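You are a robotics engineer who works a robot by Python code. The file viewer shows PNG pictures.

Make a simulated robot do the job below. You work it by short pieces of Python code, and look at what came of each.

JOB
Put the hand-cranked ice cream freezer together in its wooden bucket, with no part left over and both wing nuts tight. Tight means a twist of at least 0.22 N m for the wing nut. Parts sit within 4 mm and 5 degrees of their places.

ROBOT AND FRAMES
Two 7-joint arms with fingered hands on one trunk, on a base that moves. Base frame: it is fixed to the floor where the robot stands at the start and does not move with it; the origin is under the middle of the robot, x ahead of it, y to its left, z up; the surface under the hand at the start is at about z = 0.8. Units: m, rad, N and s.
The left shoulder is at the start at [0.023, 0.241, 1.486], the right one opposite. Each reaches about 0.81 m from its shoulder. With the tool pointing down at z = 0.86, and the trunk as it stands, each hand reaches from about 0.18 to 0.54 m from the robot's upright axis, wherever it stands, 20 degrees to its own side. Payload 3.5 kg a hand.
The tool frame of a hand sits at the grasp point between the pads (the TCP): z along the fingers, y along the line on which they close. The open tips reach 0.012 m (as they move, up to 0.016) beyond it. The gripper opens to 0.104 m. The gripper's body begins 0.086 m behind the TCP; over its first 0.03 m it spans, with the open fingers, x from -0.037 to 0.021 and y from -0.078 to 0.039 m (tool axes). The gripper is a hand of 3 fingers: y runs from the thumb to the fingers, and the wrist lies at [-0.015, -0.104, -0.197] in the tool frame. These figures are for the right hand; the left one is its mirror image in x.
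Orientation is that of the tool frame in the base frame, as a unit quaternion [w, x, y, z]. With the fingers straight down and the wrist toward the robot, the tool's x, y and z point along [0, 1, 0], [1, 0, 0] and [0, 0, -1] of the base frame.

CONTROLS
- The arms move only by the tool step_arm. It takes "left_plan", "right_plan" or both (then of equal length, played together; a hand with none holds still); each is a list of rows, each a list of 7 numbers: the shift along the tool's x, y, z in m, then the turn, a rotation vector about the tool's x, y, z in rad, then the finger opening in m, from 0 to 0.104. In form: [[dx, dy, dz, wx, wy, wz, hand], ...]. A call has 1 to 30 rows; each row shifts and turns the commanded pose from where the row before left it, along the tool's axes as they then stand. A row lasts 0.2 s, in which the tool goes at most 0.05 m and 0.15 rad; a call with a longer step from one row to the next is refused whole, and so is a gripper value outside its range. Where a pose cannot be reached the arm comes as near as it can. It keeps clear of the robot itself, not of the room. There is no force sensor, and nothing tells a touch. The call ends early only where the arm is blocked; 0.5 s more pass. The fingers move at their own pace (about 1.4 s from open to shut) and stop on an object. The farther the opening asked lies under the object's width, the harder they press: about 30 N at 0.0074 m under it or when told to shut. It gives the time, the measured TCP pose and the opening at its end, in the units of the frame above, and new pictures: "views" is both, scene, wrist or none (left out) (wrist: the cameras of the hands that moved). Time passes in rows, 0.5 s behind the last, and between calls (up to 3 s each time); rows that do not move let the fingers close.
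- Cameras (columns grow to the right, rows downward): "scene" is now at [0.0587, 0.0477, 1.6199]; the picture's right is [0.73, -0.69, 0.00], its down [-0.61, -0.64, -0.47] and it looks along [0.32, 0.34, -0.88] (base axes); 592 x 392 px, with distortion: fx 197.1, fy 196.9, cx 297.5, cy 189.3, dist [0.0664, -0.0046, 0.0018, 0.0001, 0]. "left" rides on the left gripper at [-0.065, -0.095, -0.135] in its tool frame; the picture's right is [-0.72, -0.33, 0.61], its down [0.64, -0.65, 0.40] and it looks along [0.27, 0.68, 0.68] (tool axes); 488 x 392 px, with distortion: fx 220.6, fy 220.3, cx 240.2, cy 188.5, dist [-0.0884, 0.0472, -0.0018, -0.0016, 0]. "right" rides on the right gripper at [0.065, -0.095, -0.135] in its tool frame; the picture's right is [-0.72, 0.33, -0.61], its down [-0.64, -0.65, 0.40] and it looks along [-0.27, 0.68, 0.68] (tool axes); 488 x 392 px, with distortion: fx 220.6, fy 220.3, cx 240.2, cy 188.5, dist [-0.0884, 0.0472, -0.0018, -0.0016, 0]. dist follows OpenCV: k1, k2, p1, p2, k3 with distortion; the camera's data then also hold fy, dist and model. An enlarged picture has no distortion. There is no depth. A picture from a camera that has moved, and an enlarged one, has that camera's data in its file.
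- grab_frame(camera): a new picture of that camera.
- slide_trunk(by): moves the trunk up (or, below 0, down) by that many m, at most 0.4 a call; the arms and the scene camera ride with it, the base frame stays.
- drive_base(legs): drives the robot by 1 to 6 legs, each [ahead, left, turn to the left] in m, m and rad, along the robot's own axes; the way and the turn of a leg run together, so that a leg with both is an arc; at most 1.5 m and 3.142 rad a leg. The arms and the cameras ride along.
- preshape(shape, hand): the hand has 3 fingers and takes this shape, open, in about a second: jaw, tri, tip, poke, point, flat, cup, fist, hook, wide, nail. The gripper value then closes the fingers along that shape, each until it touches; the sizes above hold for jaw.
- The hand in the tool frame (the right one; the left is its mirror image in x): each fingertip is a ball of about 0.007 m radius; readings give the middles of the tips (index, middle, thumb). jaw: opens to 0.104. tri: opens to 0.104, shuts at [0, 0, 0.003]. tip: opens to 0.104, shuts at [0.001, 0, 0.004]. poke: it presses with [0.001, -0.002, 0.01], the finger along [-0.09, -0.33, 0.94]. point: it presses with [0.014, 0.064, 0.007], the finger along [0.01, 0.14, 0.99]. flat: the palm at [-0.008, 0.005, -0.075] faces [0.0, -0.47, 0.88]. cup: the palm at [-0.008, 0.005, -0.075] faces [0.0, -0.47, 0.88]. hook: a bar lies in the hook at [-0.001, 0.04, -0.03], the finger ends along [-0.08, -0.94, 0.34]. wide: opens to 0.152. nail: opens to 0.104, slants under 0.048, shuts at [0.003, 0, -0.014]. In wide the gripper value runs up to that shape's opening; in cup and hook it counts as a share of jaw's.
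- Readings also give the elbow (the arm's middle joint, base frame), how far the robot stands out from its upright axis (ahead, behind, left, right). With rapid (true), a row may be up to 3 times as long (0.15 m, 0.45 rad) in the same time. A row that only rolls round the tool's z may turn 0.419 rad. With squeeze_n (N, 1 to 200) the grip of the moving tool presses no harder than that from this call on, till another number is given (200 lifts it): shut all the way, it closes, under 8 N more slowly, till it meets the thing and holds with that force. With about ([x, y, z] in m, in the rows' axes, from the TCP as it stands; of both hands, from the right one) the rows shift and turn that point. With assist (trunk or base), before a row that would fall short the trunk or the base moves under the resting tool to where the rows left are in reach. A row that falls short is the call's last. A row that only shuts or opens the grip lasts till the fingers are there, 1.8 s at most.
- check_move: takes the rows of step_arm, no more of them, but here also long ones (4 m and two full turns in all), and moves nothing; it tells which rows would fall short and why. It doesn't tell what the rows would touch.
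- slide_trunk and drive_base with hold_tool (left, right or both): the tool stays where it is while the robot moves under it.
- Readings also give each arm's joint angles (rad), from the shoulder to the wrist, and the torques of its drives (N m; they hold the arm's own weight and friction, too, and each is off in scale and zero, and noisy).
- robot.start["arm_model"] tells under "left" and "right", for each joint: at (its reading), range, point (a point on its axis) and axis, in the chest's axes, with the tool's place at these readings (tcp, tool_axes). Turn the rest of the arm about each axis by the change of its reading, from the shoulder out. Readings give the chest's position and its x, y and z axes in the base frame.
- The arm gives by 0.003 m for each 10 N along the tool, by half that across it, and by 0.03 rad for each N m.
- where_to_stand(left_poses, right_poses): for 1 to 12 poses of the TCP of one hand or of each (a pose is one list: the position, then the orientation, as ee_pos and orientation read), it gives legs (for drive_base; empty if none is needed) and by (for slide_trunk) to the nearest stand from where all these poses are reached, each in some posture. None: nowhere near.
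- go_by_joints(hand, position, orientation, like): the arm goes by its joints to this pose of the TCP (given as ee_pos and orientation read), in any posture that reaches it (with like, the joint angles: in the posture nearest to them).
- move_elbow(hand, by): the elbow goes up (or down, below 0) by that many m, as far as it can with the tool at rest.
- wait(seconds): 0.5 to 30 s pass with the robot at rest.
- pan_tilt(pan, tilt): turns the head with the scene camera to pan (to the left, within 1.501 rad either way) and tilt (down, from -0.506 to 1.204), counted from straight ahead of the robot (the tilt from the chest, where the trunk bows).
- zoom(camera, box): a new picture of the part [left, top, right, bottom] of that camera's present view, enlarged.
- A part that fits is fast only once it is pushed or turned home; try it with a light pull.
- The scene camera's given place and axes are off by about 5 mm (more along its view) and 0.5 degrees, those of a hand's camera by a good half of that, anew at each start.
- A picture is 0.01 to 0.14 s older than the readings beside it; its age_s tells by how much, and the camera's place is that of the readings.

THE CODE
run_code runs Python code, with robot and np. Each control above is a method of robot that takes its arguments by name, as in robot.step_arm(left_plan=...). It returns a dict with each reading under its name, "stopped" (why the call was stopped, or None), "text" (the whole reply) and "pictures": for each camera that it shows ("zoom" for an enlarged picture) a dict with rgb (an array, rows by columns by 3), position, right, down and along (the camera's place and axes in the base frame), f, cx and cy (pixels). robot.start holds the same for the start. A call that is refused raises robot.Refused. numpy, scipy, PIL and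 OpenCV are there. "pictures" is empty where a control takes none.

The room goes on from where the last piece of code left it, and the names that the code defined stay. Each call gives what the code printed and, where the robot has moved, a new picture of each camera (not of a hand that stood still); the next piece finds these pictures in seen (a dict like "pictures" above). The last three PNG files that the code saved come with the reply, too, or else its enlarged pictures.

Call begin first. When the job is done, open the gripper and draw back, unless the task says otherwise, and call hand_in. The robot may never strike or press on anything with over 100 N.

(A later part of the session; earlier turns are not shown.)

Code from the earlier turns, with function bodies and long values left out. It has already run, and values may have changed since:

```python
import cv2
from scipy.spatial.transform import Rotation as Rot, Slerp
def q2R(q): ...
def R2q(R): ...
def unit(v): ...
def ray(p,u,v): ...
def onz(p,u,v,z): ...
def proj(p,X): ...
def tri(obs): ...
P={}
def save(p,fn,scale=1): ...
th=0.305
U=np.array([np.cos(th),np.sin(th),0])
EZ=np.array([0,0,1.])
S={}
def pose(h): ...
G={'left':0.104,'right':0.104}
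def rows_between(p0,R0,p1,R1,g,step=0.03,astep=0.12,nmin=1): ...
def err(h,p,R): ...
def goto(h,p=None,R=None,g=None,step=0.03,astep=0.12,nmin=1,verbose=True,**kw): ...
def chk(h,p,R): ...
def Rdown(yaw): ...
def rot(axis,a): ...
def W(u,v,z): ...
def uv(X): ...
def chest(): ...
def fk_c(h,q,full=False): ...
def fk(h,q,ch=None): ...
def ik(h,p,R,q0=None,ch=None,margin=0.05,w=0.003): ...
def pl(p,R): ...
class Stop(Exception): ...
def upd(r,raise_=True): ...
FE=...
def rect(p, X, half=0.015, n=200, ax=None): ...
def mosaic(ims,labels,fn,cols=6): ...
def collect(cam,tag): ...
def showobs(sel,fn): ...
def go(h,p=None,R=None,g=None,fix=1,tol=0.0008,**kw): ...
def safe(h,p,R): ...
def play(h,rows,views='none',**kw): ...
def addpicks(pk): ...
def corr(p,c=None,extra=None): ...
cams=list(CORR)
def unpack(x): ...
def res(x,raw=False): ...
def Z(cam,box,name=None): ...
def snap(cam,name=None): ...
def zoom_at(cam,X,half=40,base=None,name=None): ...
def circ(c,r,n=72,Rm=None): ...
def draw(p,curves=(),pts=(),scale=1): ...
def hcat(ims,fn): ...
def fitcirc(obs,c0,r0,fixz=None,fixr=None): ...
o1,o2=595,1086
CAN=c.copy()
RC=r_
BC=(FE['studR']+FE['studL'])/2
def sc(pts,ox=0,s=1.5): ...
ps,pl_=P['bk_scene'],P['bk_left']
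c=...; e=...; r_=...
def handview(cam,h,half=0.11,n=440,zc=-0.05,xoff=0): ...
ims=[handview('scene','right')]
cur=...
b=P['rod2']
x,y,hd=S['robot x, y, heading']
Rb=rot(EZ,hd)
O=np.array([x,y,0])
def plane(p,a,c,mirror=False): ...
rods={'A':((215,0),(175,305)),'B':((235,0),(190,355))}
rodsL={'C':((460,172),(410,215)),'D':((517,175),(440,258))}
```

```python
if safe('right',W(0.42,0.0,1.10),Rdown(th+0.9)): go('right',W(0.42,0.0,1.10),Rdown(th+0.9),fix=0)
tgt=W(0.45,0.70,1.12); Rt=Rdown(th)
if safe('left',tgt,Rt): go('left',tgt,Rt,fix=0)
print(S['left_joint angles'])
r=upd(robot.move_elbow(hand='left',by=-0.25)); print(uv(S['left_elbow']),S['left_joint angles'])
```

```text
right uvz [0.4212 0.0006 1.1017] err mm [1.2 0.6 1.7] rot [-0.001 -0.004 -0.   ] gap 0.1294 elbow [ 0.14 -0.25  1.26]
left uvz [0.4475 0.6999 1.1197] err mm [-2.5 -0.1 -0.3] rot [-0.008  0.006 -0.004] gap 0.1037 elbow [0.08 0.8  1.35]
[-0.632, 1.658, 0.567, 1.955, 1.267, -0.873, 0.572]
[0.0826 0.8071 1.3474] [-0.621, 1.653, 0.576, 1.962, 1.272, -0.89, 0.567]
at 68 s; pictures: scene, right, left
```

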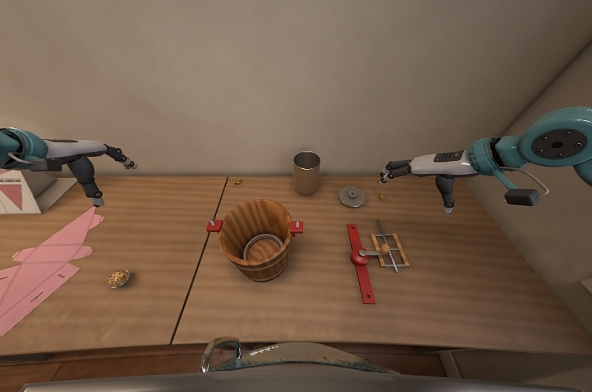

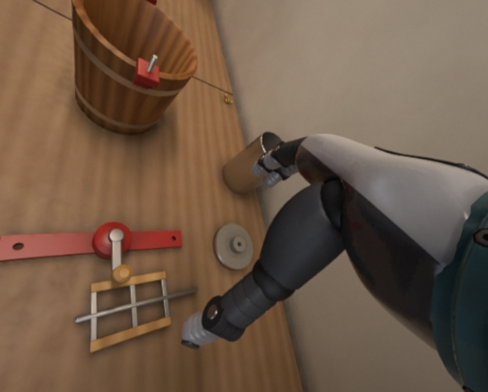

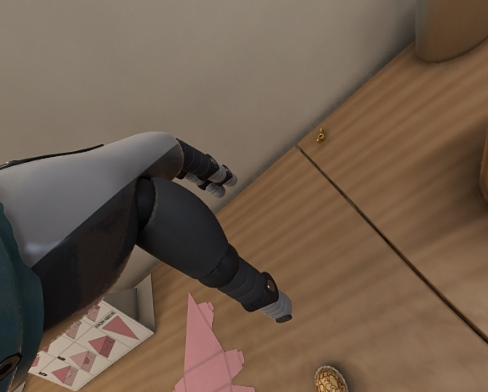

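```python
print(S['text'])
p_,R_=pose('left')
for q0 in ([0.3,0.6,0.5,2.0,0.5,-1.0,0],[0,1.0,0.5,2.0,0.8,-1.0,0.2],[0.6,0.2,0.0,2.0,0.0,-1.5,0]):
    q,e1,e2=ik('left',p_,R_,q0); print(q,e1,e2,uv(fk('left',q)[2][3]))
```

```text
t: 67.6
left_ee_pos: [0.2167, 0.8016, 1.12]
left_orientation: [0.0, 0.592, 0.806, -0.004]
left_finger_gap: 0.1037
left_shape: jaw
left_fingertips: [[-0.0066, 0.0586, 0.003], [0.0104, 0.0593, 0.0038], [-0.0001, -0.0593, 0.0017]]
left_joint angles: [-0.621, 1.653, 0.576, 1.962, 1.272, -0.89, 0.567]
left_joint torques: [6.11, 8.43, 6.55, -0.8, -0.28, 0.65, 0.01]
left_elbow: [-0.1636, 0.7946, 1.3474]
left hand out of reach, approached as far as the arm can: row 1
right_ee_pos: [0.4001, 0.1272, 1.1018]
right_orientation: [0.003, 0.181, 0.983, 0.001]
right_finger_gap: 0.1294
right_shape: wide
right_fingertips: [[0.0062, 0.0712, -0.0046], [-0.0114, 0.0723, -0.0038], [-0.0005, -0.0716, -0.0055]]
right_joint angles: [0.843, 1.216, -0.768, 2.049, 1.501, -1.098, -0.209]
right_joint torques: [7.7, 6.81, 5.65, 1.6, -0.1, 0.62, -0.1]
right_elbow: [0.2064, -0.1953, 1.26]
trunk travel left (down, up): [-0.43, 0.324]
robot x, y, heading: [-0.0799, 0.2537, 0.304]
stands out: [0.524, 0.24, 0.604, 0.59]
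chest position: [-0.0633, 0.2601, 1.3324]
chest axes: [[0.9527, 0.2999, -0.0488], [-0.3003, 0.9538, 0.0], [0.0466, 0.0147, 0.9988]]
head pan, tilt: [0.002, 0.85]
[ 0.3658  0.758   0.2604  1.9625  0.8056 -1.7057  0.0932] 2.4549206845628694e-05 0.00022459618829847553 [0.1307 0.7204 1.1368]
[ 0.2761  1.0608  0.1001  1.9627  1.0054 -1.4451  0.2962] 4.235897972515892e-05 0.00033544966883472245 [0.0981 0.7722 1.1969]
[ 0.5208  0.4102  0.4543  1.9623  0.4805 -1.9466 -0.2348] 2.874071308867512e-05 0.0002009222941219654 [0.1841 0.6395 1.1013]
at 68 s; pictures: none, as the robot has not moved
```

```python
def play(h,rows,views='none',**kw):
    r=None
    for i in range(0,len(rows),30):
        r=upd(robot.step_arm(**{h+'_plan':rows[i:i+30]},views=views,**kw))
        sh=[k for k in r if 'short' in k or 'out of reach' in k]
        if sh:
            print([(k,r[k]) for k in sh]); raise Stop('short')
    return r
def base(): 
    x,y,hd=S['robot x, y, heading']; return np.r_[uv([x,y,0])[:2],hd-th]
r=upd(robot.drive_base(legs=[[0,0,0.33]])); upd(robot.pan_tilt(pan=-0.33,tilt=0.85)); print(base())
def Rt_(yaw,ty=0,tx=0): return Rdown(th+yaw)@rot([0,1,0],ty)@rot([1,0,0],tx)
for yaw in (0.9,1.05,1.2):
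  for ty in (0,-0.2,-0.35,-0.5):
    R=Rt_(yaw,ty); out=[]
    for z in (0.95,1.2):
        q,e1,e2=ik('right',np.array([CAN[0],CAN[1],z]),R,margin=0.1); out.append((round(e1,4),round(q[3],2),round(q[5],2)))
    print(yaw,ty,out)
```

```text
[-0.0003  0.2666  0.326 ]
0.9 0 [(np.float64(0.0017), np.float64(0.29), np.float64(-0.83)), (np.float64(0.0002), np.float64(0.77), np.float64(-1.29))]
0.9 -0.2 [(np.float64(0.0002), np.float64(0.74), np.float64(-0.75)), (np.float64(0.0001), np.float64(1.02), np.float64(-1.26))]
0.9 -0.35 [(np.float64(0.0001), np.float64(0.91), np.float64(-0.74)), (np.float64(0.0001), np.float64(1.17), np.float64(-1.25))]
0.9 -0.5 [(np.float64(0.0001), np.float64(1.01), np.float64(-0.76)), (np.float64(0.0001), np.float64(1.29), np.float64(-1.26))]
1.05 0 [(np.float64(0.0078), np.float64(0.22), np.float64(-0.89)), (np.float64(0.0003), np.float64(0.59), np.float64(-1.33))]
1.05 -0.2 [(np.float64(0.0003), np.float64(0.64), np.float64(-0.77)), (np.float64(0.0001), np.float64(0.95), np.float64(-1.25))]
1.05 -0.35 [(np.float64(0.0002), np.float64(0.86), np.float64(-0.7)), (np.float64(0.0001), np.float64(1.14), np.float64(-1.22))]
1.05 -0.5 [(np.float64(0.0001), np.float64(1.01), np.float64(-0.68)), (np.float64(0.0001), np.float64(1.28), np.float64(-1.2))]
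1.2 0 [(np.float64(0.0145), np.float64(0.21), np.float64(-0.94)), (np.float64(0.0019), np.float64(0.29), np.float64(-1.37))]
1.2 -0.2 [(np.float64(0.0006), np.float64(0.46), np.float64(-0.84)), (np.float64(0.0002), np.float64(0.85), np.float64(-1.28))]
1.2 -0.35 [(np.float64(0.0002), np.float64(0.79), np.float64(-0.72)), (np.float64(0.0001), np.float64(1.08), np.float64(-1.21))]
1.2 -0.5 [(np.float64(0.0001), np.float64(0.97), np.float64(-0.63)), (np.float64(0.0001), np.float64(1.26), np.float64(-1.15))]
at 70 s; pictures: scene, right, left
```

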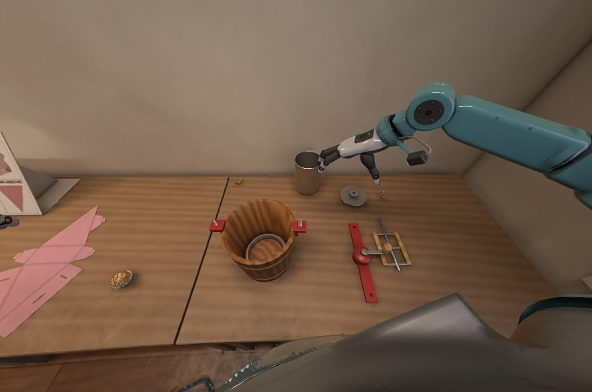

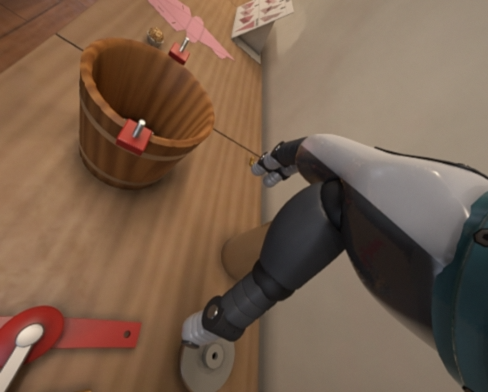

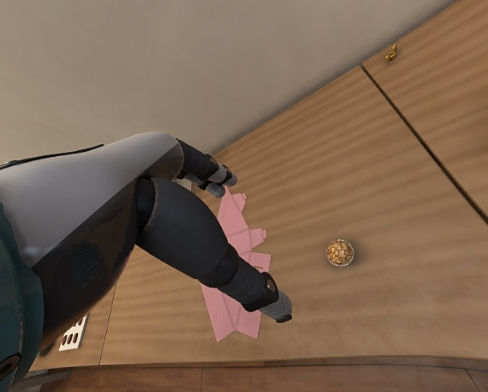

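```python
Rcan=Rt_(1.05,-0.3)
above=np.array([CAN[0],CAN[1],1.01])
if safe('left',W(0.36,0.62,1.10),Rt_(-0.3)): go('left',W(0.36,0.62,1.10),Rt_(-0.3),fix=0)
if safe('right',above,Rcan): go('right',above,Rcan,g=0.136,fix=2)
def tips(h):
    tp,tR=pose(h); return [tp+tR@np.array(t) for t in S[h+'_fingertips']]
print([uv(t) for t in tips('right')])
ims=[]
for c,hf in (('scene',45),('left',60),('right',150)):
    p=zoom_at(c,CAN+[0,0,0.02],hf)
    if p: ims.append(draw(p,[circ(CAN,RC)],tips('right')))
hcat(ims,'a.png')
```

```text
left uvz [0.3592 0.6176 1.0999] err mm [-0.8 -2.4 -0.1] rot [ 0.003 -0.003 -0.005] gap 0.1037 elbow [0.04 0.78 1.42]
right uvz [0.7136 0.2382 1.0102] err mm [-0.3  0.6  0.2] rot [ 0.008 -0.006 -0.004] gap 0.1355 elbow [0.39 0.02 1.21]
[array([0.7438, 0.3066, 1.0161]), array([0.7583, 0.2988, 1.0203]), array([0.6736, 0.1732, 1.0177])]
at 76 s; pictures: scene, right, left, a.png
```

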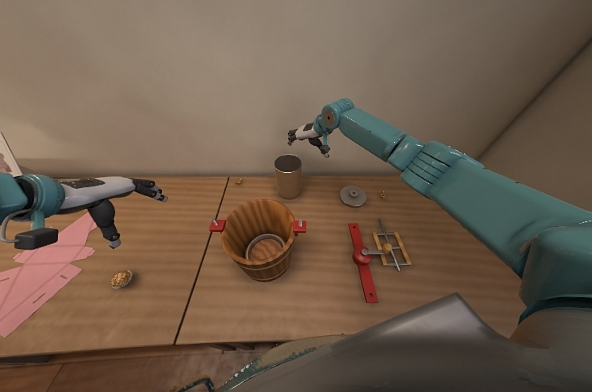

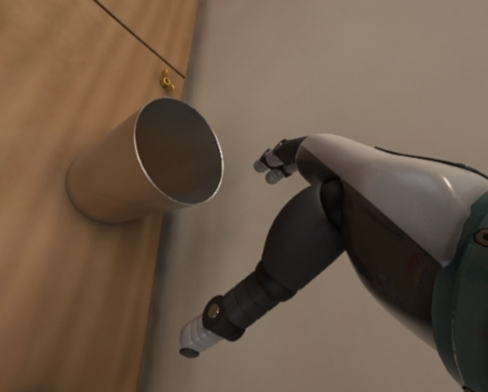

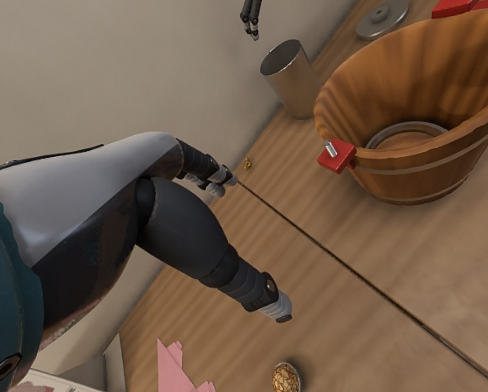

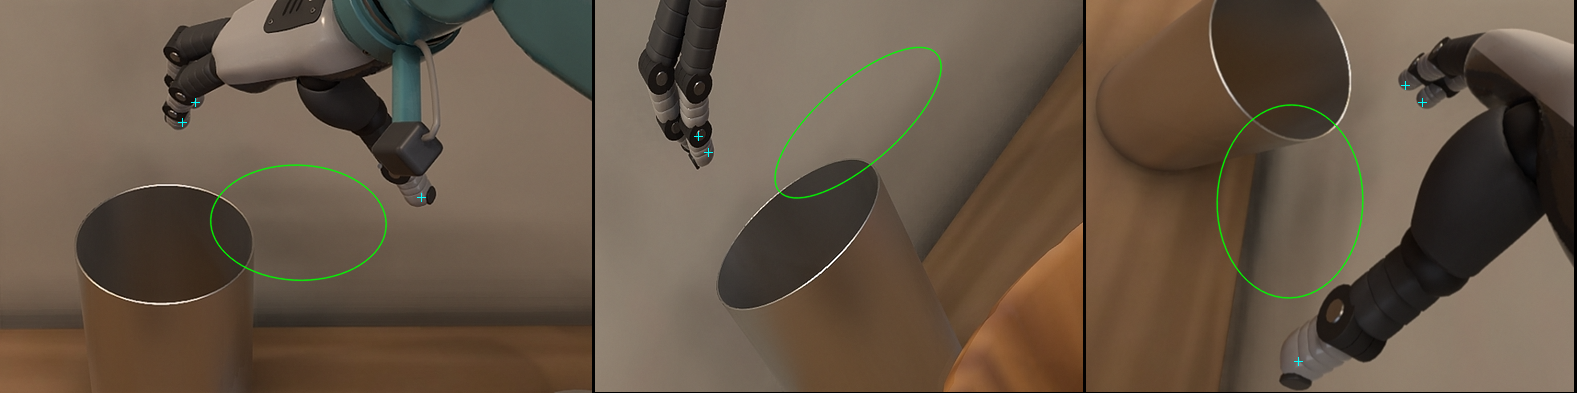

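```python
for c,hf in (('scene',50),('left',55),('right',100)): zoom_at(c,W(0.69,0.31,0.93),hf,name='can_'+c)
hcat([P['can_'+c]['rgb'] for c in cams],'a.png')
ims=[];lab=[]
bs=snap('scene')
for k,X_ in FE.items():
    p=zoom_at('scene',X_,49,bs); im=rect(p,X_,0.02,160); cv2.drawMarker(im,(80,80),(0,255,255),cv2.MARKER_CROSS,9,1); ims.append(im); lab.append(k)
mosaic(ims,lab,'b.png',8)
print(S['text'])
```

```text
t: 75.9
left_ee_pos: [0.1577, 0.6977, 1.1004]
left_orientation: [0.001, 0.707, 0.708, 0.002]
left_finger_gap: 0.1037
left_shape: jaw
left_fingertips: [[-0.0066, 0.0586, 0.003], [0.0104, 0.0593, 0.0038], [-0.0001, -0.0593, 0.0017]]
left_joint angles: [-0.899, 2.192, 0.67, 2.077, 1.326, -0.494, 0.593]
left_joint torques: [9.85, 3.59, 5.76, -1.25, -0.11, 0.55, -0.04]
left_elbow: [-0.194, 0.7603, 1.423]
right_ee_pos: [0.6091, 0.4415, 1.0102]
right_orientation: [0.151, 0.109, 0.982, -0.012]
right_finger_gap: 0.1355
right_shape: wide
right_fingertips: [[0.0062, 0.0744, -0.0074], [-0.0108, 0.0749, -0.0065], [-0.0005, -0.0762, -0.0085]]
right_joint angles: [1.103, 0.482, -0.932, 0.974, 1.0, -0.89, -0.492]
right_joint torques: [14.88, 3.83, 4.66, 3.76, -0.18, 0.64, -0.02]
right_elbow: [0.3635, 0.1308, 1.2066]
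right joints allow a turn about the tool's z of: [1.92, -0.349]
trunk travel left (down, up): [-0.426, 0.328]
robot x, y, heading: [-0.0803, 0.2542, 0.631]
stands out: [0.744, 0.24, 0.552, 0.434]
chest position: [-0.0648, 0.2658, 1.3324]
chest axes: [[0.808, 0.5871, -0.049], [-0.5878, 0.809, 0.0001], [0.0396, 0.0287, 0.9988]]
head pan, tilt: [-0.328, 0.85]
at 76 s; pictures: a.png, b.png
```

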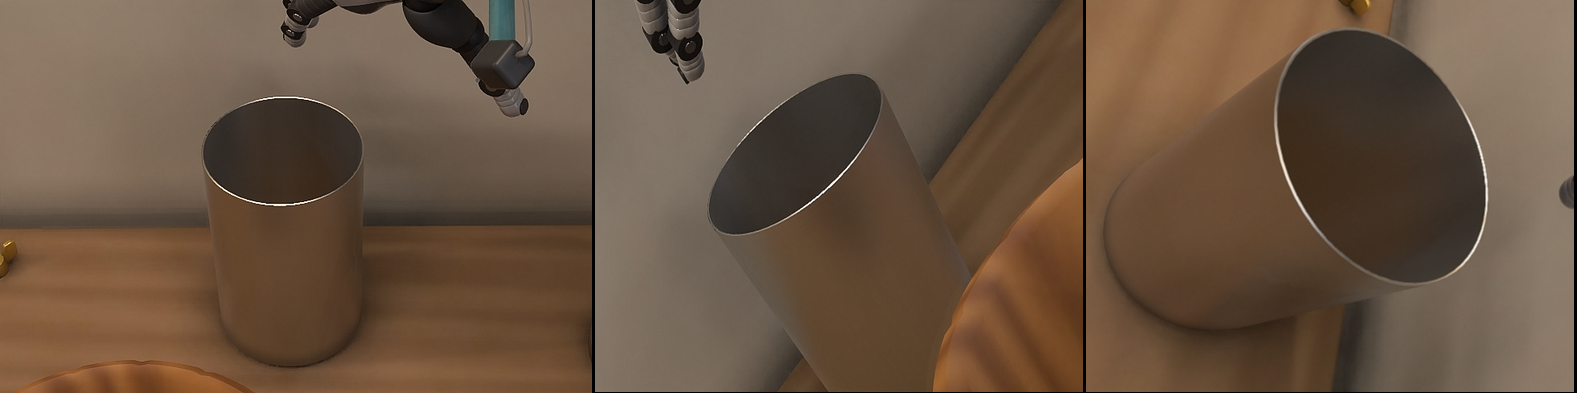

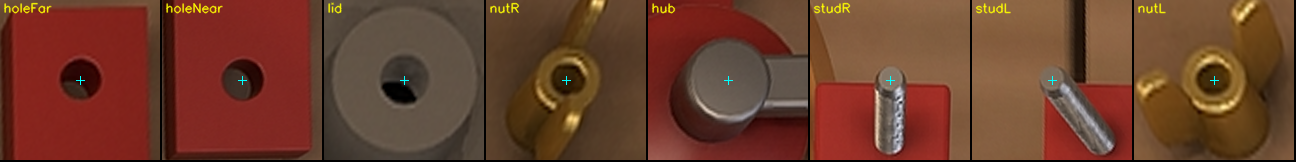

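```python
c,r_,e=fitcirc([(P['can_scene'],[(202.5,151),(285,97),(363.5,150),(282,205)]),(P['can_left'],[(708.5-o1,212),(858-o1,73.5),(883-o1,98),(732-o1,234.5),(810-o1,194)]),(P['can_right'],[(1275-o2,118),(1343-o2,29),(1487.5-o2,188),(1420-o2,284),(1320-o2,234)])],W(0.69,0.31,0.965),0.052)
print(uv(c),r_,e); CAN=c.copy()
ims=[draw(P['can_'+k],[circ(c,r_),circ([c[0],c[1],0.8],r_)]) for k in cams]; hcat(ims,'a.png')
for yaw in (0.9,1.05):
  for ty in (-0.2,-0.3,-0.4):
    R=Rt_(yaw,ty); q,e1,e2=ik('right',np.array([CAN[0],CAN[1],0.945]),R,margin=0.1); print(yaw,ty,round(e1,4),q)
```

```text
[0.6922 0.3175 0.9698] 0.052095362657933936 0.001409108096528908
0.9 -0.2 0.0 [ 1.0967  0.2136 -0.9732  0.6747  0.8717 -0.7675 -0.2817]
0.9 -0.3 0.0 [ 1.0675  0.2296 -1.0028  0.7747  0.6997 -0.7757 -0.1541]
0.9 -0.4 0.0 [ 1.0389  0.231  -1.0168  0.8448  0.5287 -0.7941 -0.0552]
1.05 -0.2 0.0001 [ 1.1139  0.1979 -0.9314  0.5873  1.0448 -0.7656 -0.5973]
1.05 -0.3 0.0 [ 1.0767  0.2441 -0.9952  0.7401  0.8865 -0.7413 -0.431 ]
1.05 -0.4 0.0 [ 1.0425  0.2655 -1.0211  0.8443  0.7062 -0.7348 -0.2985]
at 76 s; pictures: a.png
```

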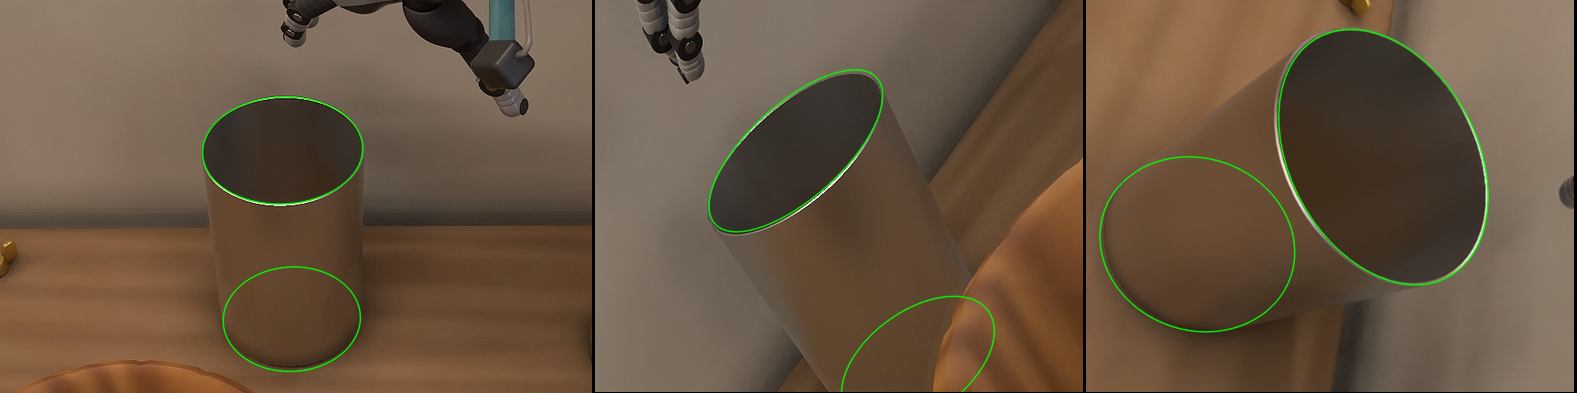

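```python
CAN[2]=0.968
Rcan=Rt_(1.0,-0.3)
above=np.array([CAN[0],CAN[1],1.0])
go('right',above+[0,0,0.015],Rcan,g=0.136,fix=0,step=0.02)
go('right',above,Rcan,fix=2,step=0.01)
ims=[]
for c,hf in (('scene',45),('left',60),('right',170)):
    p=zoom_at(c,CAN+[0,0,0.0],hf)
    if p: ims.append(draw(p,[circ(CAN,RC)],tips('right')))
hcat(ims,'a.png')
```

```text
right uvz [0.6915 0.318  1.013 ] err mm [-0.7  0.5 -2. ] rot [-0.     0.002 -0.   ] gap 0.1355 elbow [0.39 0.07 1.21]
right uvz [0.6933 0.3162 1.0003] err mm [ 1.1 -1.3  0.3] rot [-0.     0.002  0.002] gap 0.1355 elbow [0.39 0.07 1.21]
at 79 s; pictures: scene, right, a.png
```

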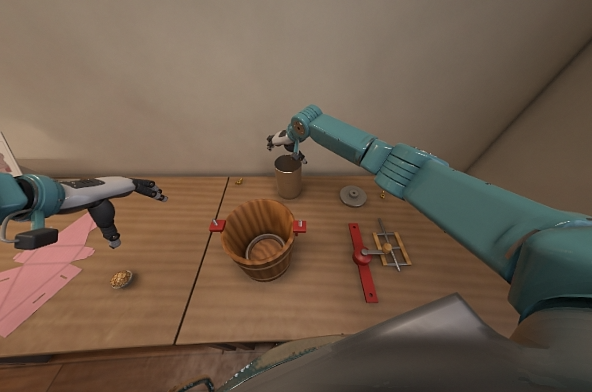

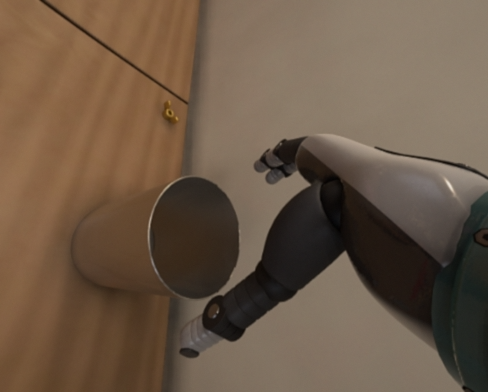

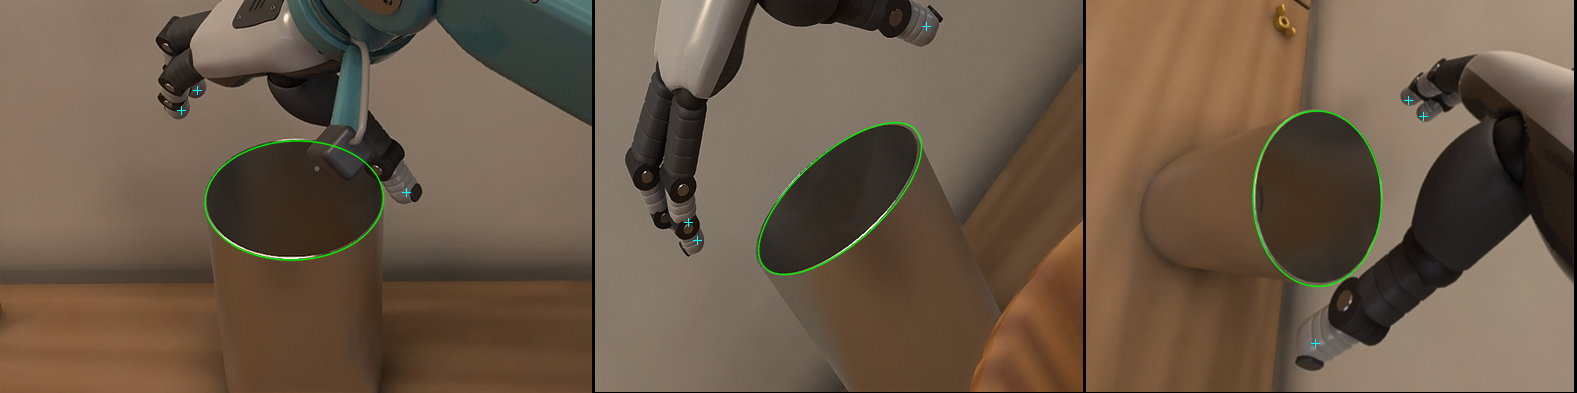

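```python
go('right',[CAN[0],CAN[1],0.951],Rcan,g=0.144,fix=1,step=0.008)
def views(X,hfs=(('scene',45),('left',60),('right',170)),curves=(),pts=(),fn='a.png',scale=1):
    ims=[]
    for c,hf in hfs:
        p=zoom_at(c,X,hf,name='v_'+c)
        if p: ims.append(draw(p,curves,pts,scale))
    hcat(ims,fn)
views(CAN,curves=[circ(CAN,RC)],pts=tips('right'))
print(S['right_joint torques'])
```

```text
right uvz [0.6924 0.3175 0.951 ] err mm [0.2 0.1 0. ] rot [-0.004 -0.001 -0.003] gap 0.1443 elbow [0.38 0.09 1.19]
[16.24, 2.24, 3.54, 3.86, -0.22, 0.43, -0.04]
at 82 s; pictures: scene, right, a.png
```

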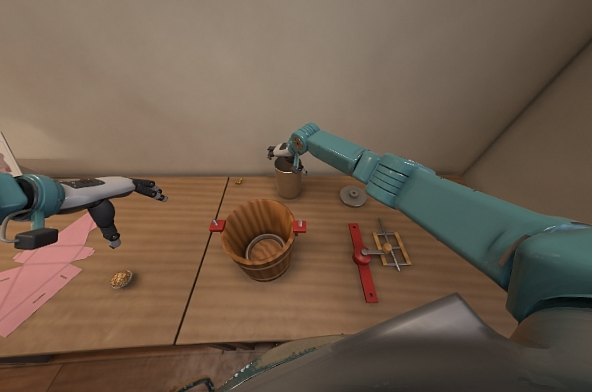

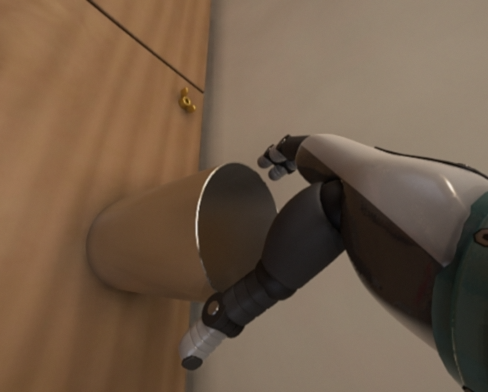

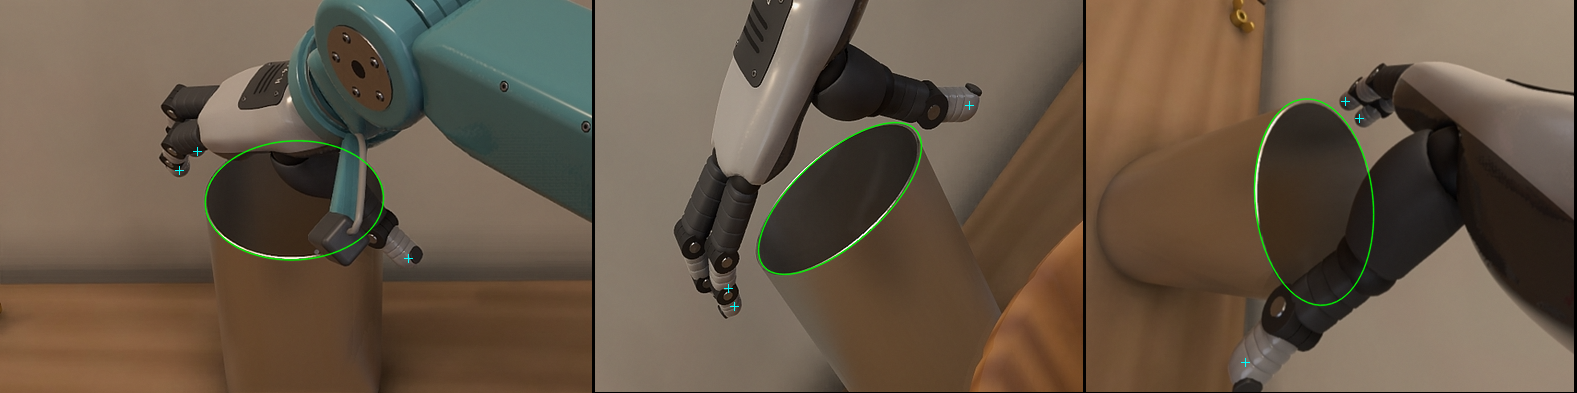

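```python
def grip(h,g,sq=None,n=1):
    G[h]=g; kw={} if sq is None else dict(squeeze_n=sq)
    play(h,[[0,0,0,0,0,0,float(g)]]*n,**kw); print(h,'gap',S[h+'_finger_gap'],S[h+'_fingertips'],uv(pose(h)[0]))
grip('right',0.12)
grip('right',0.08,sq=20)
views(CAN,curves=[circ(CAN,RC)],pts=tips('right'))
print([uv(t) for t in tips('right')])
```

```text
right gap 0.1201 [[0.0056, 0.0665, -0.0019], [-0.0111, 0.0656, -0.0012], [-0.0002, -0.0666, -0.0029]] [0.6926 0.3175 0.9511]
right gap 0.1042 [[0.0067, 0.0616, 0.0024], [-0.0108, 0.0566, 0.0044], [-0.001, -0.062, 0.0009]] [0.6937 0.3168 0.9523]
[array([0.7223, 0.3717, 0.9481]), array([0.7342, 0.3581, 0.9514]), array([0.6612, 0.264 , 0.9516])]
at 85 s; pictures: scene, right, a.png
```

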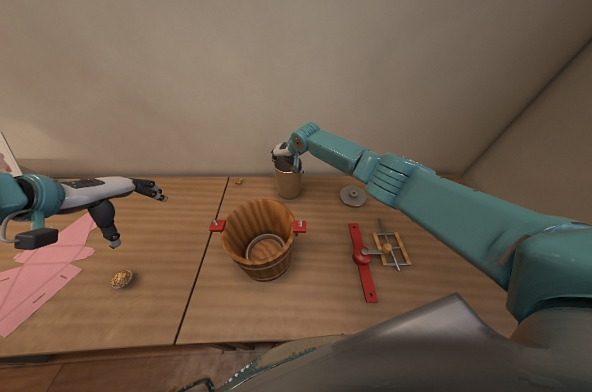

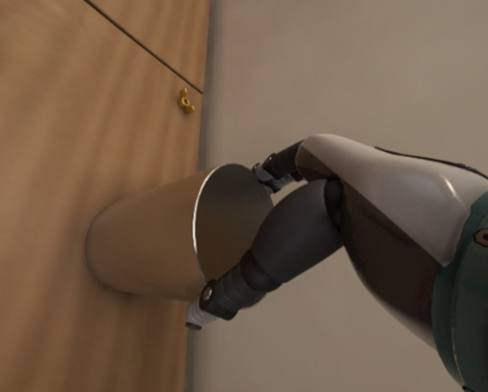

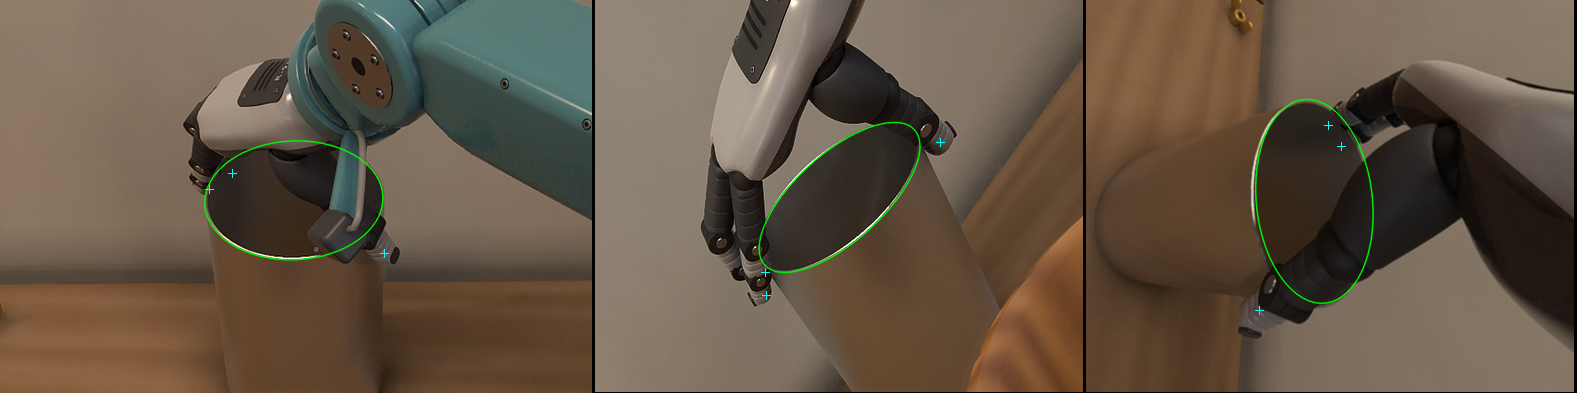

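```python
tp,tR=pose('right'); can_in=tR.T@(CAN-tp); can_ax=tR.T@EZ; print(can_in)
go('right',tp+[0,0,0.015],tR,fix=0,step=0.004)
def canpose():
    tp,tR=pose('right'); return tp+tR@can_in, tR@can_ax
def frame_z(a):
    x=unit(np.cross([0,1,0],a)); return np.stack([x,np.cross(a,x),a],1)
def cancurves():
    c,a=canpose(); return [circ(c,RC,Rm=frame_z(a)),circ(c-a*0.166,RC-0.001,Rm=frame_z(a))]
views(CAN-[0,0,0.05],(('scene',60),('left',70),('right',170)),curves=cancurves(),pts=tips('right'))
print(S['right_fingertips'],S['right_joint torques'])
```

```text
[-0.0031 -0.0002 -0.0155]
right uvz [0.6931 0.3164 0.9646] err mm [-0.7 -0.4 -2.7] rot [-0.002  0.     0.002] gap 0.1036 elbow [0.38 0.08 1.2 ]
[[0.0053, 0.0612, 0.002], [-0.0111, 0.0546, 0.0046], [-0.001, -0.062, 0.0009]] [17.86, 1.32, 4.67, 4.25, -0.16, 0.9, -0.09]
at 86 s; pictures: scene, right, a.png
```

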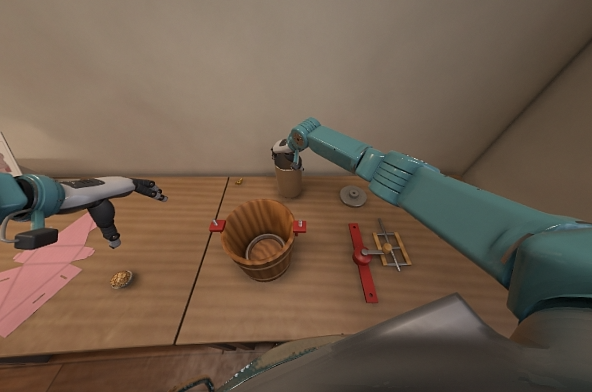

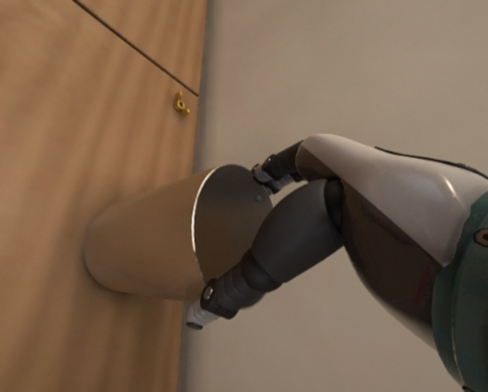

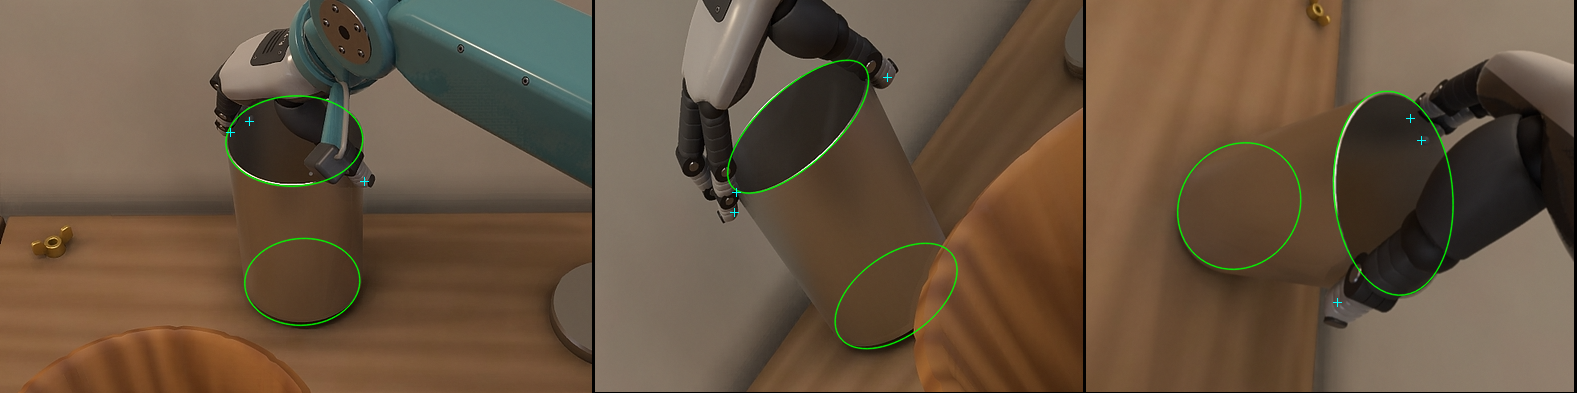

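```python
tp,tR=pose('right')
w=np.array([tp[0],tp[1],1.20])-U*0.03
if safe('right',w,tR): go('right',w,tR,fix=0,step=0.015)
for yaw in (0.5,0.75,1.0):
    R=Rt_(yaw,-0.3); print(yaw,safe('right',[BC[0],BC[1],1.2],R),ik('right',np.array([BC[0],BC[1],1.2]),R),ik('right',np.array([BC[0],BC[1],0.97]),R))
c,a=canpose()
views(c-[0,0,0.08],(('scene',80),('right',170)),curves=cancurves(),pts=tips('right'))
```

```text
right uvz [0.6609 0.3172 1.201 ] err mm [-2.2  0.8  1. ] rot [0. 0. 0.] gap 0.0978 elbow [0.41 0.05 1.28]
0.5 True (array([ 1.6676,  0.1657, -1.4056,  1.962 ,  0.9957, -1.9571,  1.3429]), np.float64(9.842317148538632e-05), np.float64(0.0006217539241536277)) (array([ 0.783 ,  0.1476, -1.2935,  1.8156,  0.0457, -1.8067,  0.975 ]), np.float64(5.524820128467217e-05), np.float64(0.00048170236085454365))
0.75 True (array([ 1.4773,  0.2104, -1.2241,  2.0521,  0.8378, -1.9571,  1.0119]), np.float64(8.33246520179478e-05), np.float64(0.00048494111197317267)) (array([ 0.7674,  0.2384, -1.2799,  1.9034,  0.0932, -1.6459,  0.7819]), np.float64(5.4360649252621014e-05), np.float64(0.0004808283949223294))
1.0 True (array([ 1.2888,  0.2209, -1.0324,  2.1107,  0.7486, -1.9302,  0.655 ]), np.float64(5.8173270752721153e-05), np.float64(0.0003098669615435014)) (array([ 0.7573,  0.3256, -1.2535,  1.9598,  0.1832, -1.4714,  0.5698]), np.float64(5.22809823985074e-05), np.float64(0.00046611554461899554))
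at 90 s; pictures: scene, right, a.png
```

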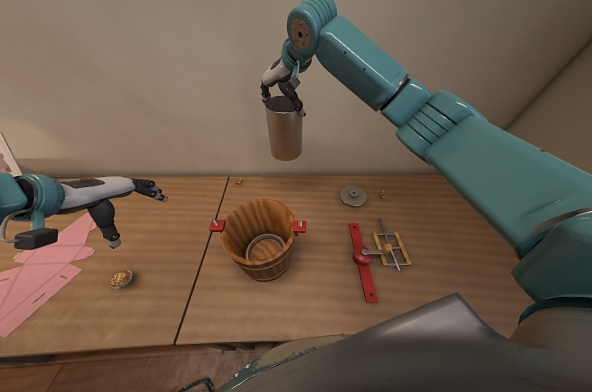

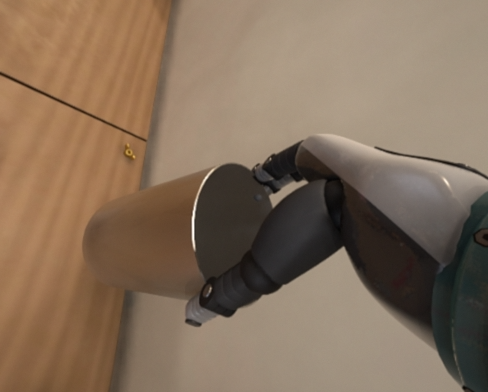

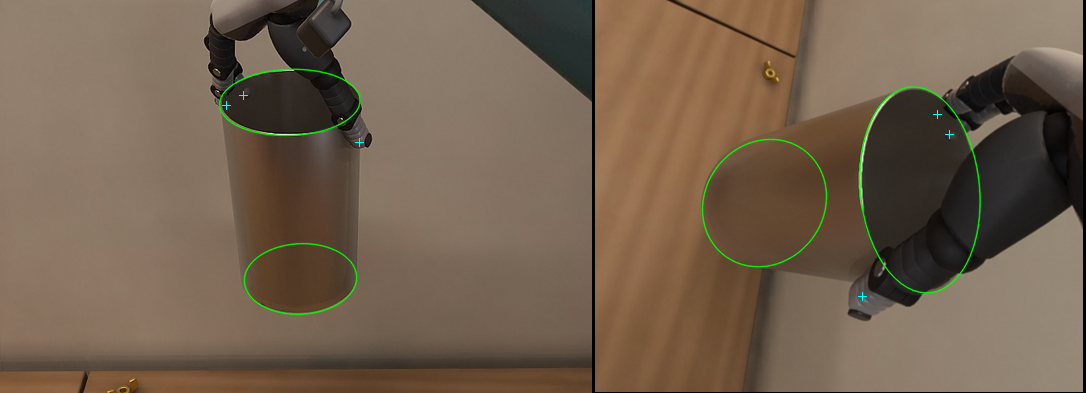

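```python
RING=W(0.3972,0.3867,0.82)
Rp=Rt_(0.9,-0.3)
def can_target(zb): return np.array([RING[0],RING[1],zb+0.167])-Rp@can_in
if safe('right',can_target(1.05),Rp): go('right',can_target(1.05),Rp,fix=0,step=0.02)
if safe('right',can_target(0.93),Rp): go('right',can_target(0.93),Rp,fix=1,step=0.015)
c,a=canpose(); print(uv(c),a,S['right_fingertips'])
views(c-[0,0,0.06],(('scene',80),('left',140),('right',200)),curves=cancurves(),pts=tips('right'))
```

```text
right uvz [0.4003 0.3854 1.1998] err mm [ 1.7 -0.5 -1.5] rot [ 0.    -0.002 -0.   ] gap 0.1041 elbow [0.41 0.09 1.3 ]
right uvz [0.3978 0.3864 1.0817] err mm [-0.8  0.5  0.4] rot [ 0.    -0.002 -0.   ] gap 0.1044 elbow [0.4  0.07 1.24]
[0.3963 0.3872 1.0974] [-0.0001  0.0014  1.    ] [[0.0053, 0.0612, 0.002], [-0.011, 0.056, 0.0049], [0.0, -0.0604, 0.0011]]
at 95 s; pictures: scene, right, a.png
```

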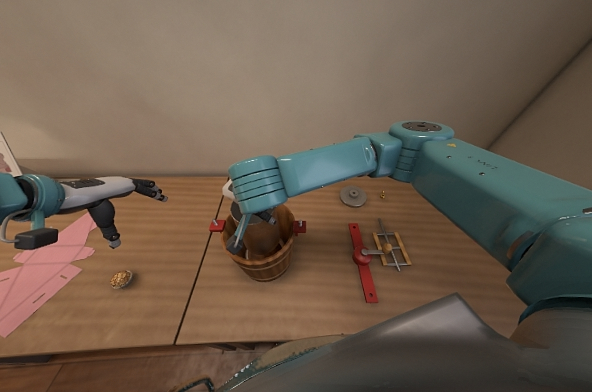

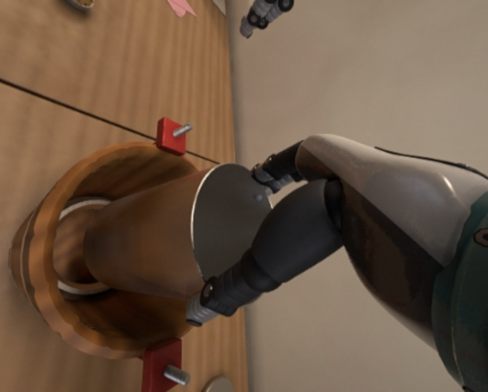

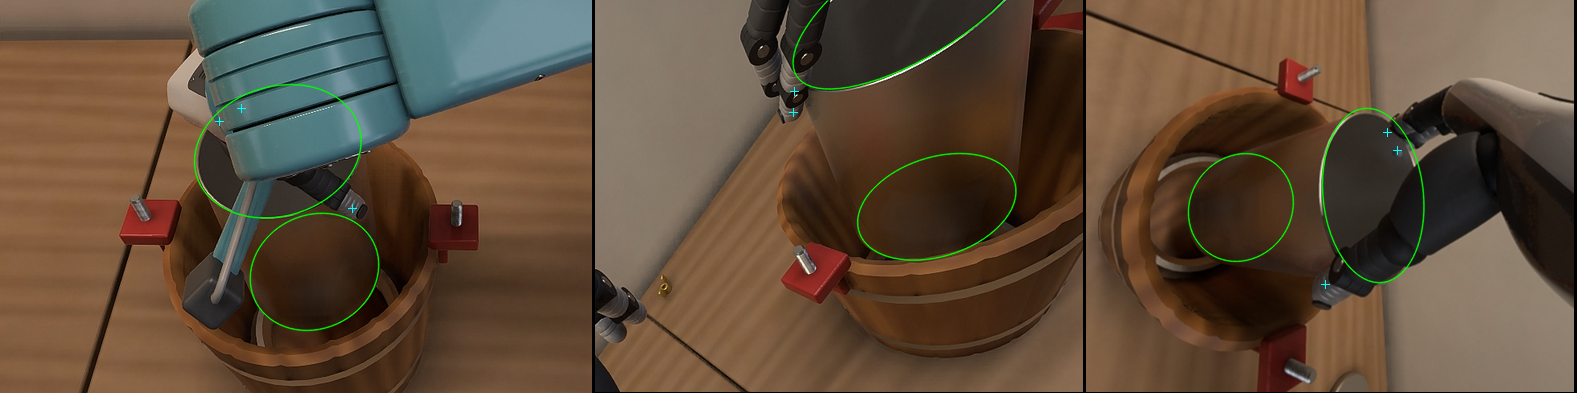

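```python
def jac(h):
    q=np.array(S[h+'_joint angles']); p0,R0,_=fk(h,q); J=np.zeros((6,7))
    for i in range(7):
        dq=q.copy(); dq[i]+=1e-5; p1,R1,_=fk(h,dq); J[:3,i]=(p1-p0)/1e-5; J[3:,i]=Rot.from_matrix(R1@R0.T).as_rotvec()/1e-5
    return J
def tq(h): return np.array(S[h+'_joint torques'],float)
def force(h,t0):
    J=jac(h)[:3]; w=1/np.array([.3,.3,.25,.15,.06,.06,.04])
    return -np.linalg.lstsq(J.T*w[:,None],(tq(h)-t0)*w,rcond=None)[0]   # force on the hand
def nudge(h,d=(0,0,0),rv=(0,0,0),n=1,**kw):
    _,R=pose(h); d=np.array(d,float); rv=np.array(rv,float); rows=[]
    for i in range(n):
        rows.append([float(x) for x in np.r_[R.T@d/n,R.T@rv/n,G[h]]]); R=Rot.from_rotvec(rv/n).as_matrix()@R
    return play(h,rows,**kw)
def descend(h,total,step=0.002,lag=0.002,dirn=-EZ,verbose=True,fmax=None):
    p0,R0=pose(h); t0=tq(h); s=0; dirn=np.array(dirn,float)
    while s<total-1e-9:
        d=min(step,total-s); nudge(h,dirn*d); s+=d
        p,R=pose(h); l=s-(p-p0)@dirn; F=force(h,t0)
        if verbose: print('cmd %.1f lag %.1f'%(s*1000,l*1000),uv(p),'rot',Rot.from_matrix(R@R0.T).as_rotvec().round(3),'F',uv(F).round(1),'gap',S[h+'_finger_gap'])
        if l>lag or (fmax and -F@dirn>fmax): return True
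    return False
go('right',can_target(0.845),Rp,fix=2,step=0.012)
c,a=canpose(); print(uv(c))
views(c-[0,0,0.06],(('scene',80),('left',140),('right',200)),curves=cancurves(),pts=tips('right'))
descend('right',0.028,0.003,0.002)
c,a=canpose(); print(uv(c))
views(c-[0,0,0.02],(('scene',60),('left',110),('right',200)),curves=cancurves(),pts=tips('right'),fn='b.png')
```

```text
right uvz [0.3985 0.386  0.9969] err mm [-0.1  0.2  0.6] rot [-0.005  0.003 -0.001] gap 0.1042 elbow [0.39 0.07 1.2 ]
[0.3972 0.3869 1.0126]
cmd 3.0 lag -0.5 [0.3981 0.3872 0.9934] rot [ 0.002 -0.     0.   ] F [-0.3 -0.7 -0.5] gap 0.1042
cmd 6.0 lag -0.7 [0.3984 0.3866 0.9902] rot [ 0.002 -0.     0.   ] F [-0.2 -0.6  0.3] gap 0.1042
cmd 9.0 lag 0.8 [0.3988 0.3869 0.9887] rot [ 0.002 -0.     0.   ] F [-0.5 -0.9  0.6] gap 0.1041
cmd 12.0 lag -0.1 [0.3979 0.3853 0.9848] rot [ 0.002 -0.     0.003] F [ 0.4  0.1 -1.3] gap 0.1041
cmd 15.0 lag -0.9 [0.398  0.3862 0.981 ] rot [ 0.002 -0.     0.   ] F [ 0.1  0.2 -1. ] gap 0.1041
cmd 18.0 lag -0.9 [0.3983 0.3851 0.978 ] rot [ 0.002 -0.     0.   ] F [ 0.4 -0.3 -0.5] gap 0.1041
cmd 21.0 lag 1.0 [0.398  0.3852 0.9769] rot [ 0.002 -0.     0.   ] F [ 0.7 -0.  -1.6] gap 0.1041
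cmd 24.0 lag -0.6 [0.399  0.3852 0.9723] rot [ 0.002 -0.     0.   ] F [ 0.4 -0.4 -0.4] gap 0.1041
cmd 27.0 lag 0.4 [0.3979 0.3865 0.9703] rot [0.006 0.001 0.001] F [-0.4 -1.6  5. ] gap 0.1041
cmd 28.0 lag 1.2 [0.3983 0.3868 0.9701] rot [0.006 0.001 0.003] F [-0.3 -1.1  7. ] gap 0.1047
[0.397  0.3876 0.9858]
at 103 s; pictures: scene, right, a.png, b.png
```

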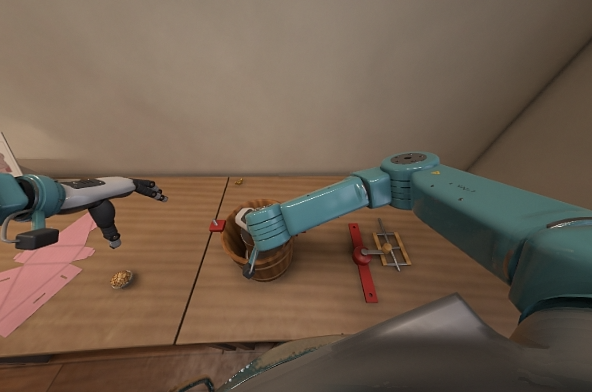

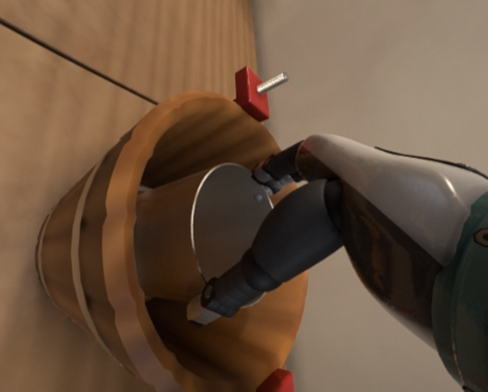

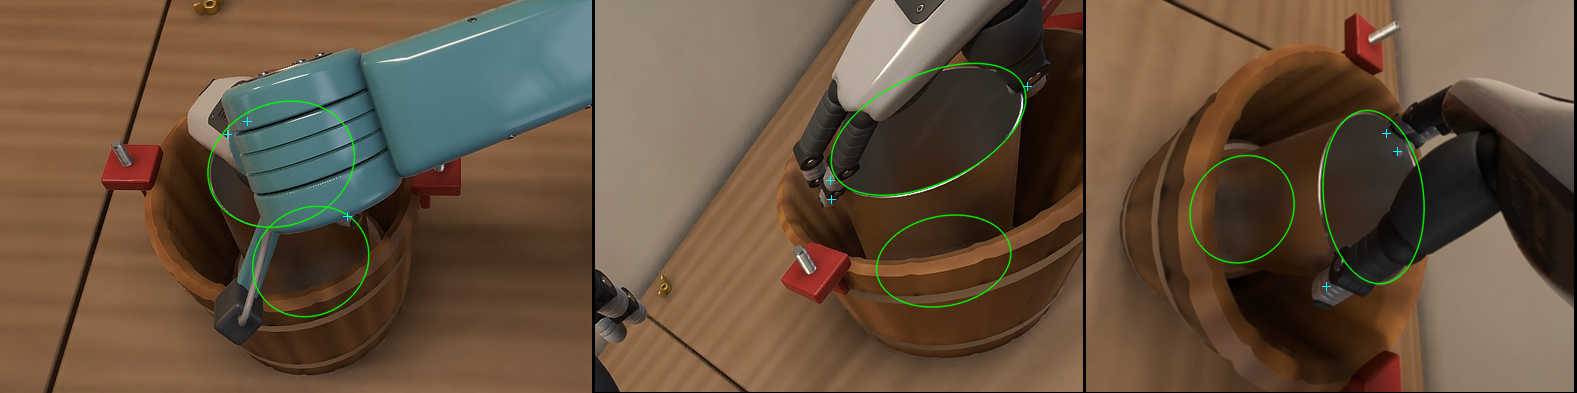

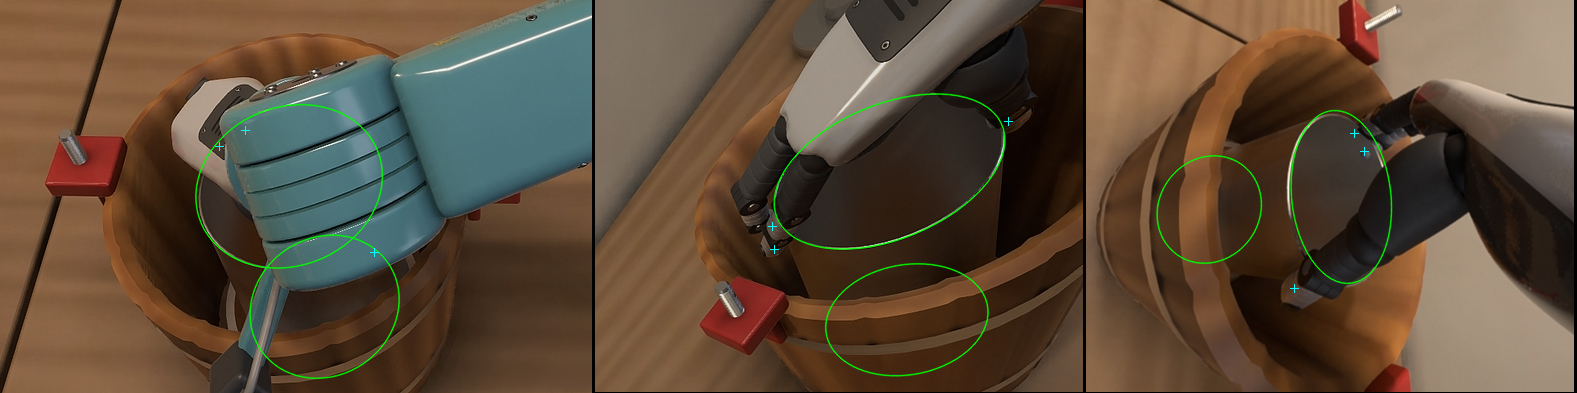

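```python
nudge('right',[0,0,0.001])
grip('right',0.122,sq=200)
tp,tR=pose('right')
go('right',tp+[0,0,0.13],tR,fix=0,step=0.015)
w=W(0.40,0.20,1.14)
if safe('right',w,Rt_(0.9)): go('right',w,Rt_(0.9),fix=0)
w=W(0.40,0.50,1.14)
if safe('left',w,Rt_(-0.2)): go('left',w,Rt_(-0.2),fix=0)
CT=np.array([RING[0],RING[1],0.986])
views(CT-[0,0,0.04],(('scene',60),('left',100),('right',100)),curves=[circ(CT,RC)])
```

```text
right gap 0.1229 [[0.006, 0.0674, -0.0027], [-0.0111, 0.0679, -0.0005], [-0.0013, -0.0678, -0.0041]] [0.398  0.3873 0.9685]
right uvz [0.3954 0.3859 1.0984] err mm [-2.5 -1.4 -0.1] rot [0. 0. 0.] gap 0.1221 elbow [0.4  0.07 1.26]
right uvz [0.4003 0.1994 1.1418] err mm [ 0.3 -0.6  1.8] rot [ 0.008 -0.001 -0.   ] gap 0.1221 elbow [ 0.32 -0.17  1.3 ]
left uvz [0.3992 0.4995 1.1397] err mm [-0.8 -0.5 -0.3] rot [0.003 0.006 0.003] gap 0.1037 elbow [0.13 0.72 1.46]
at 111 s; pictures: scene, right, left, a.png
```

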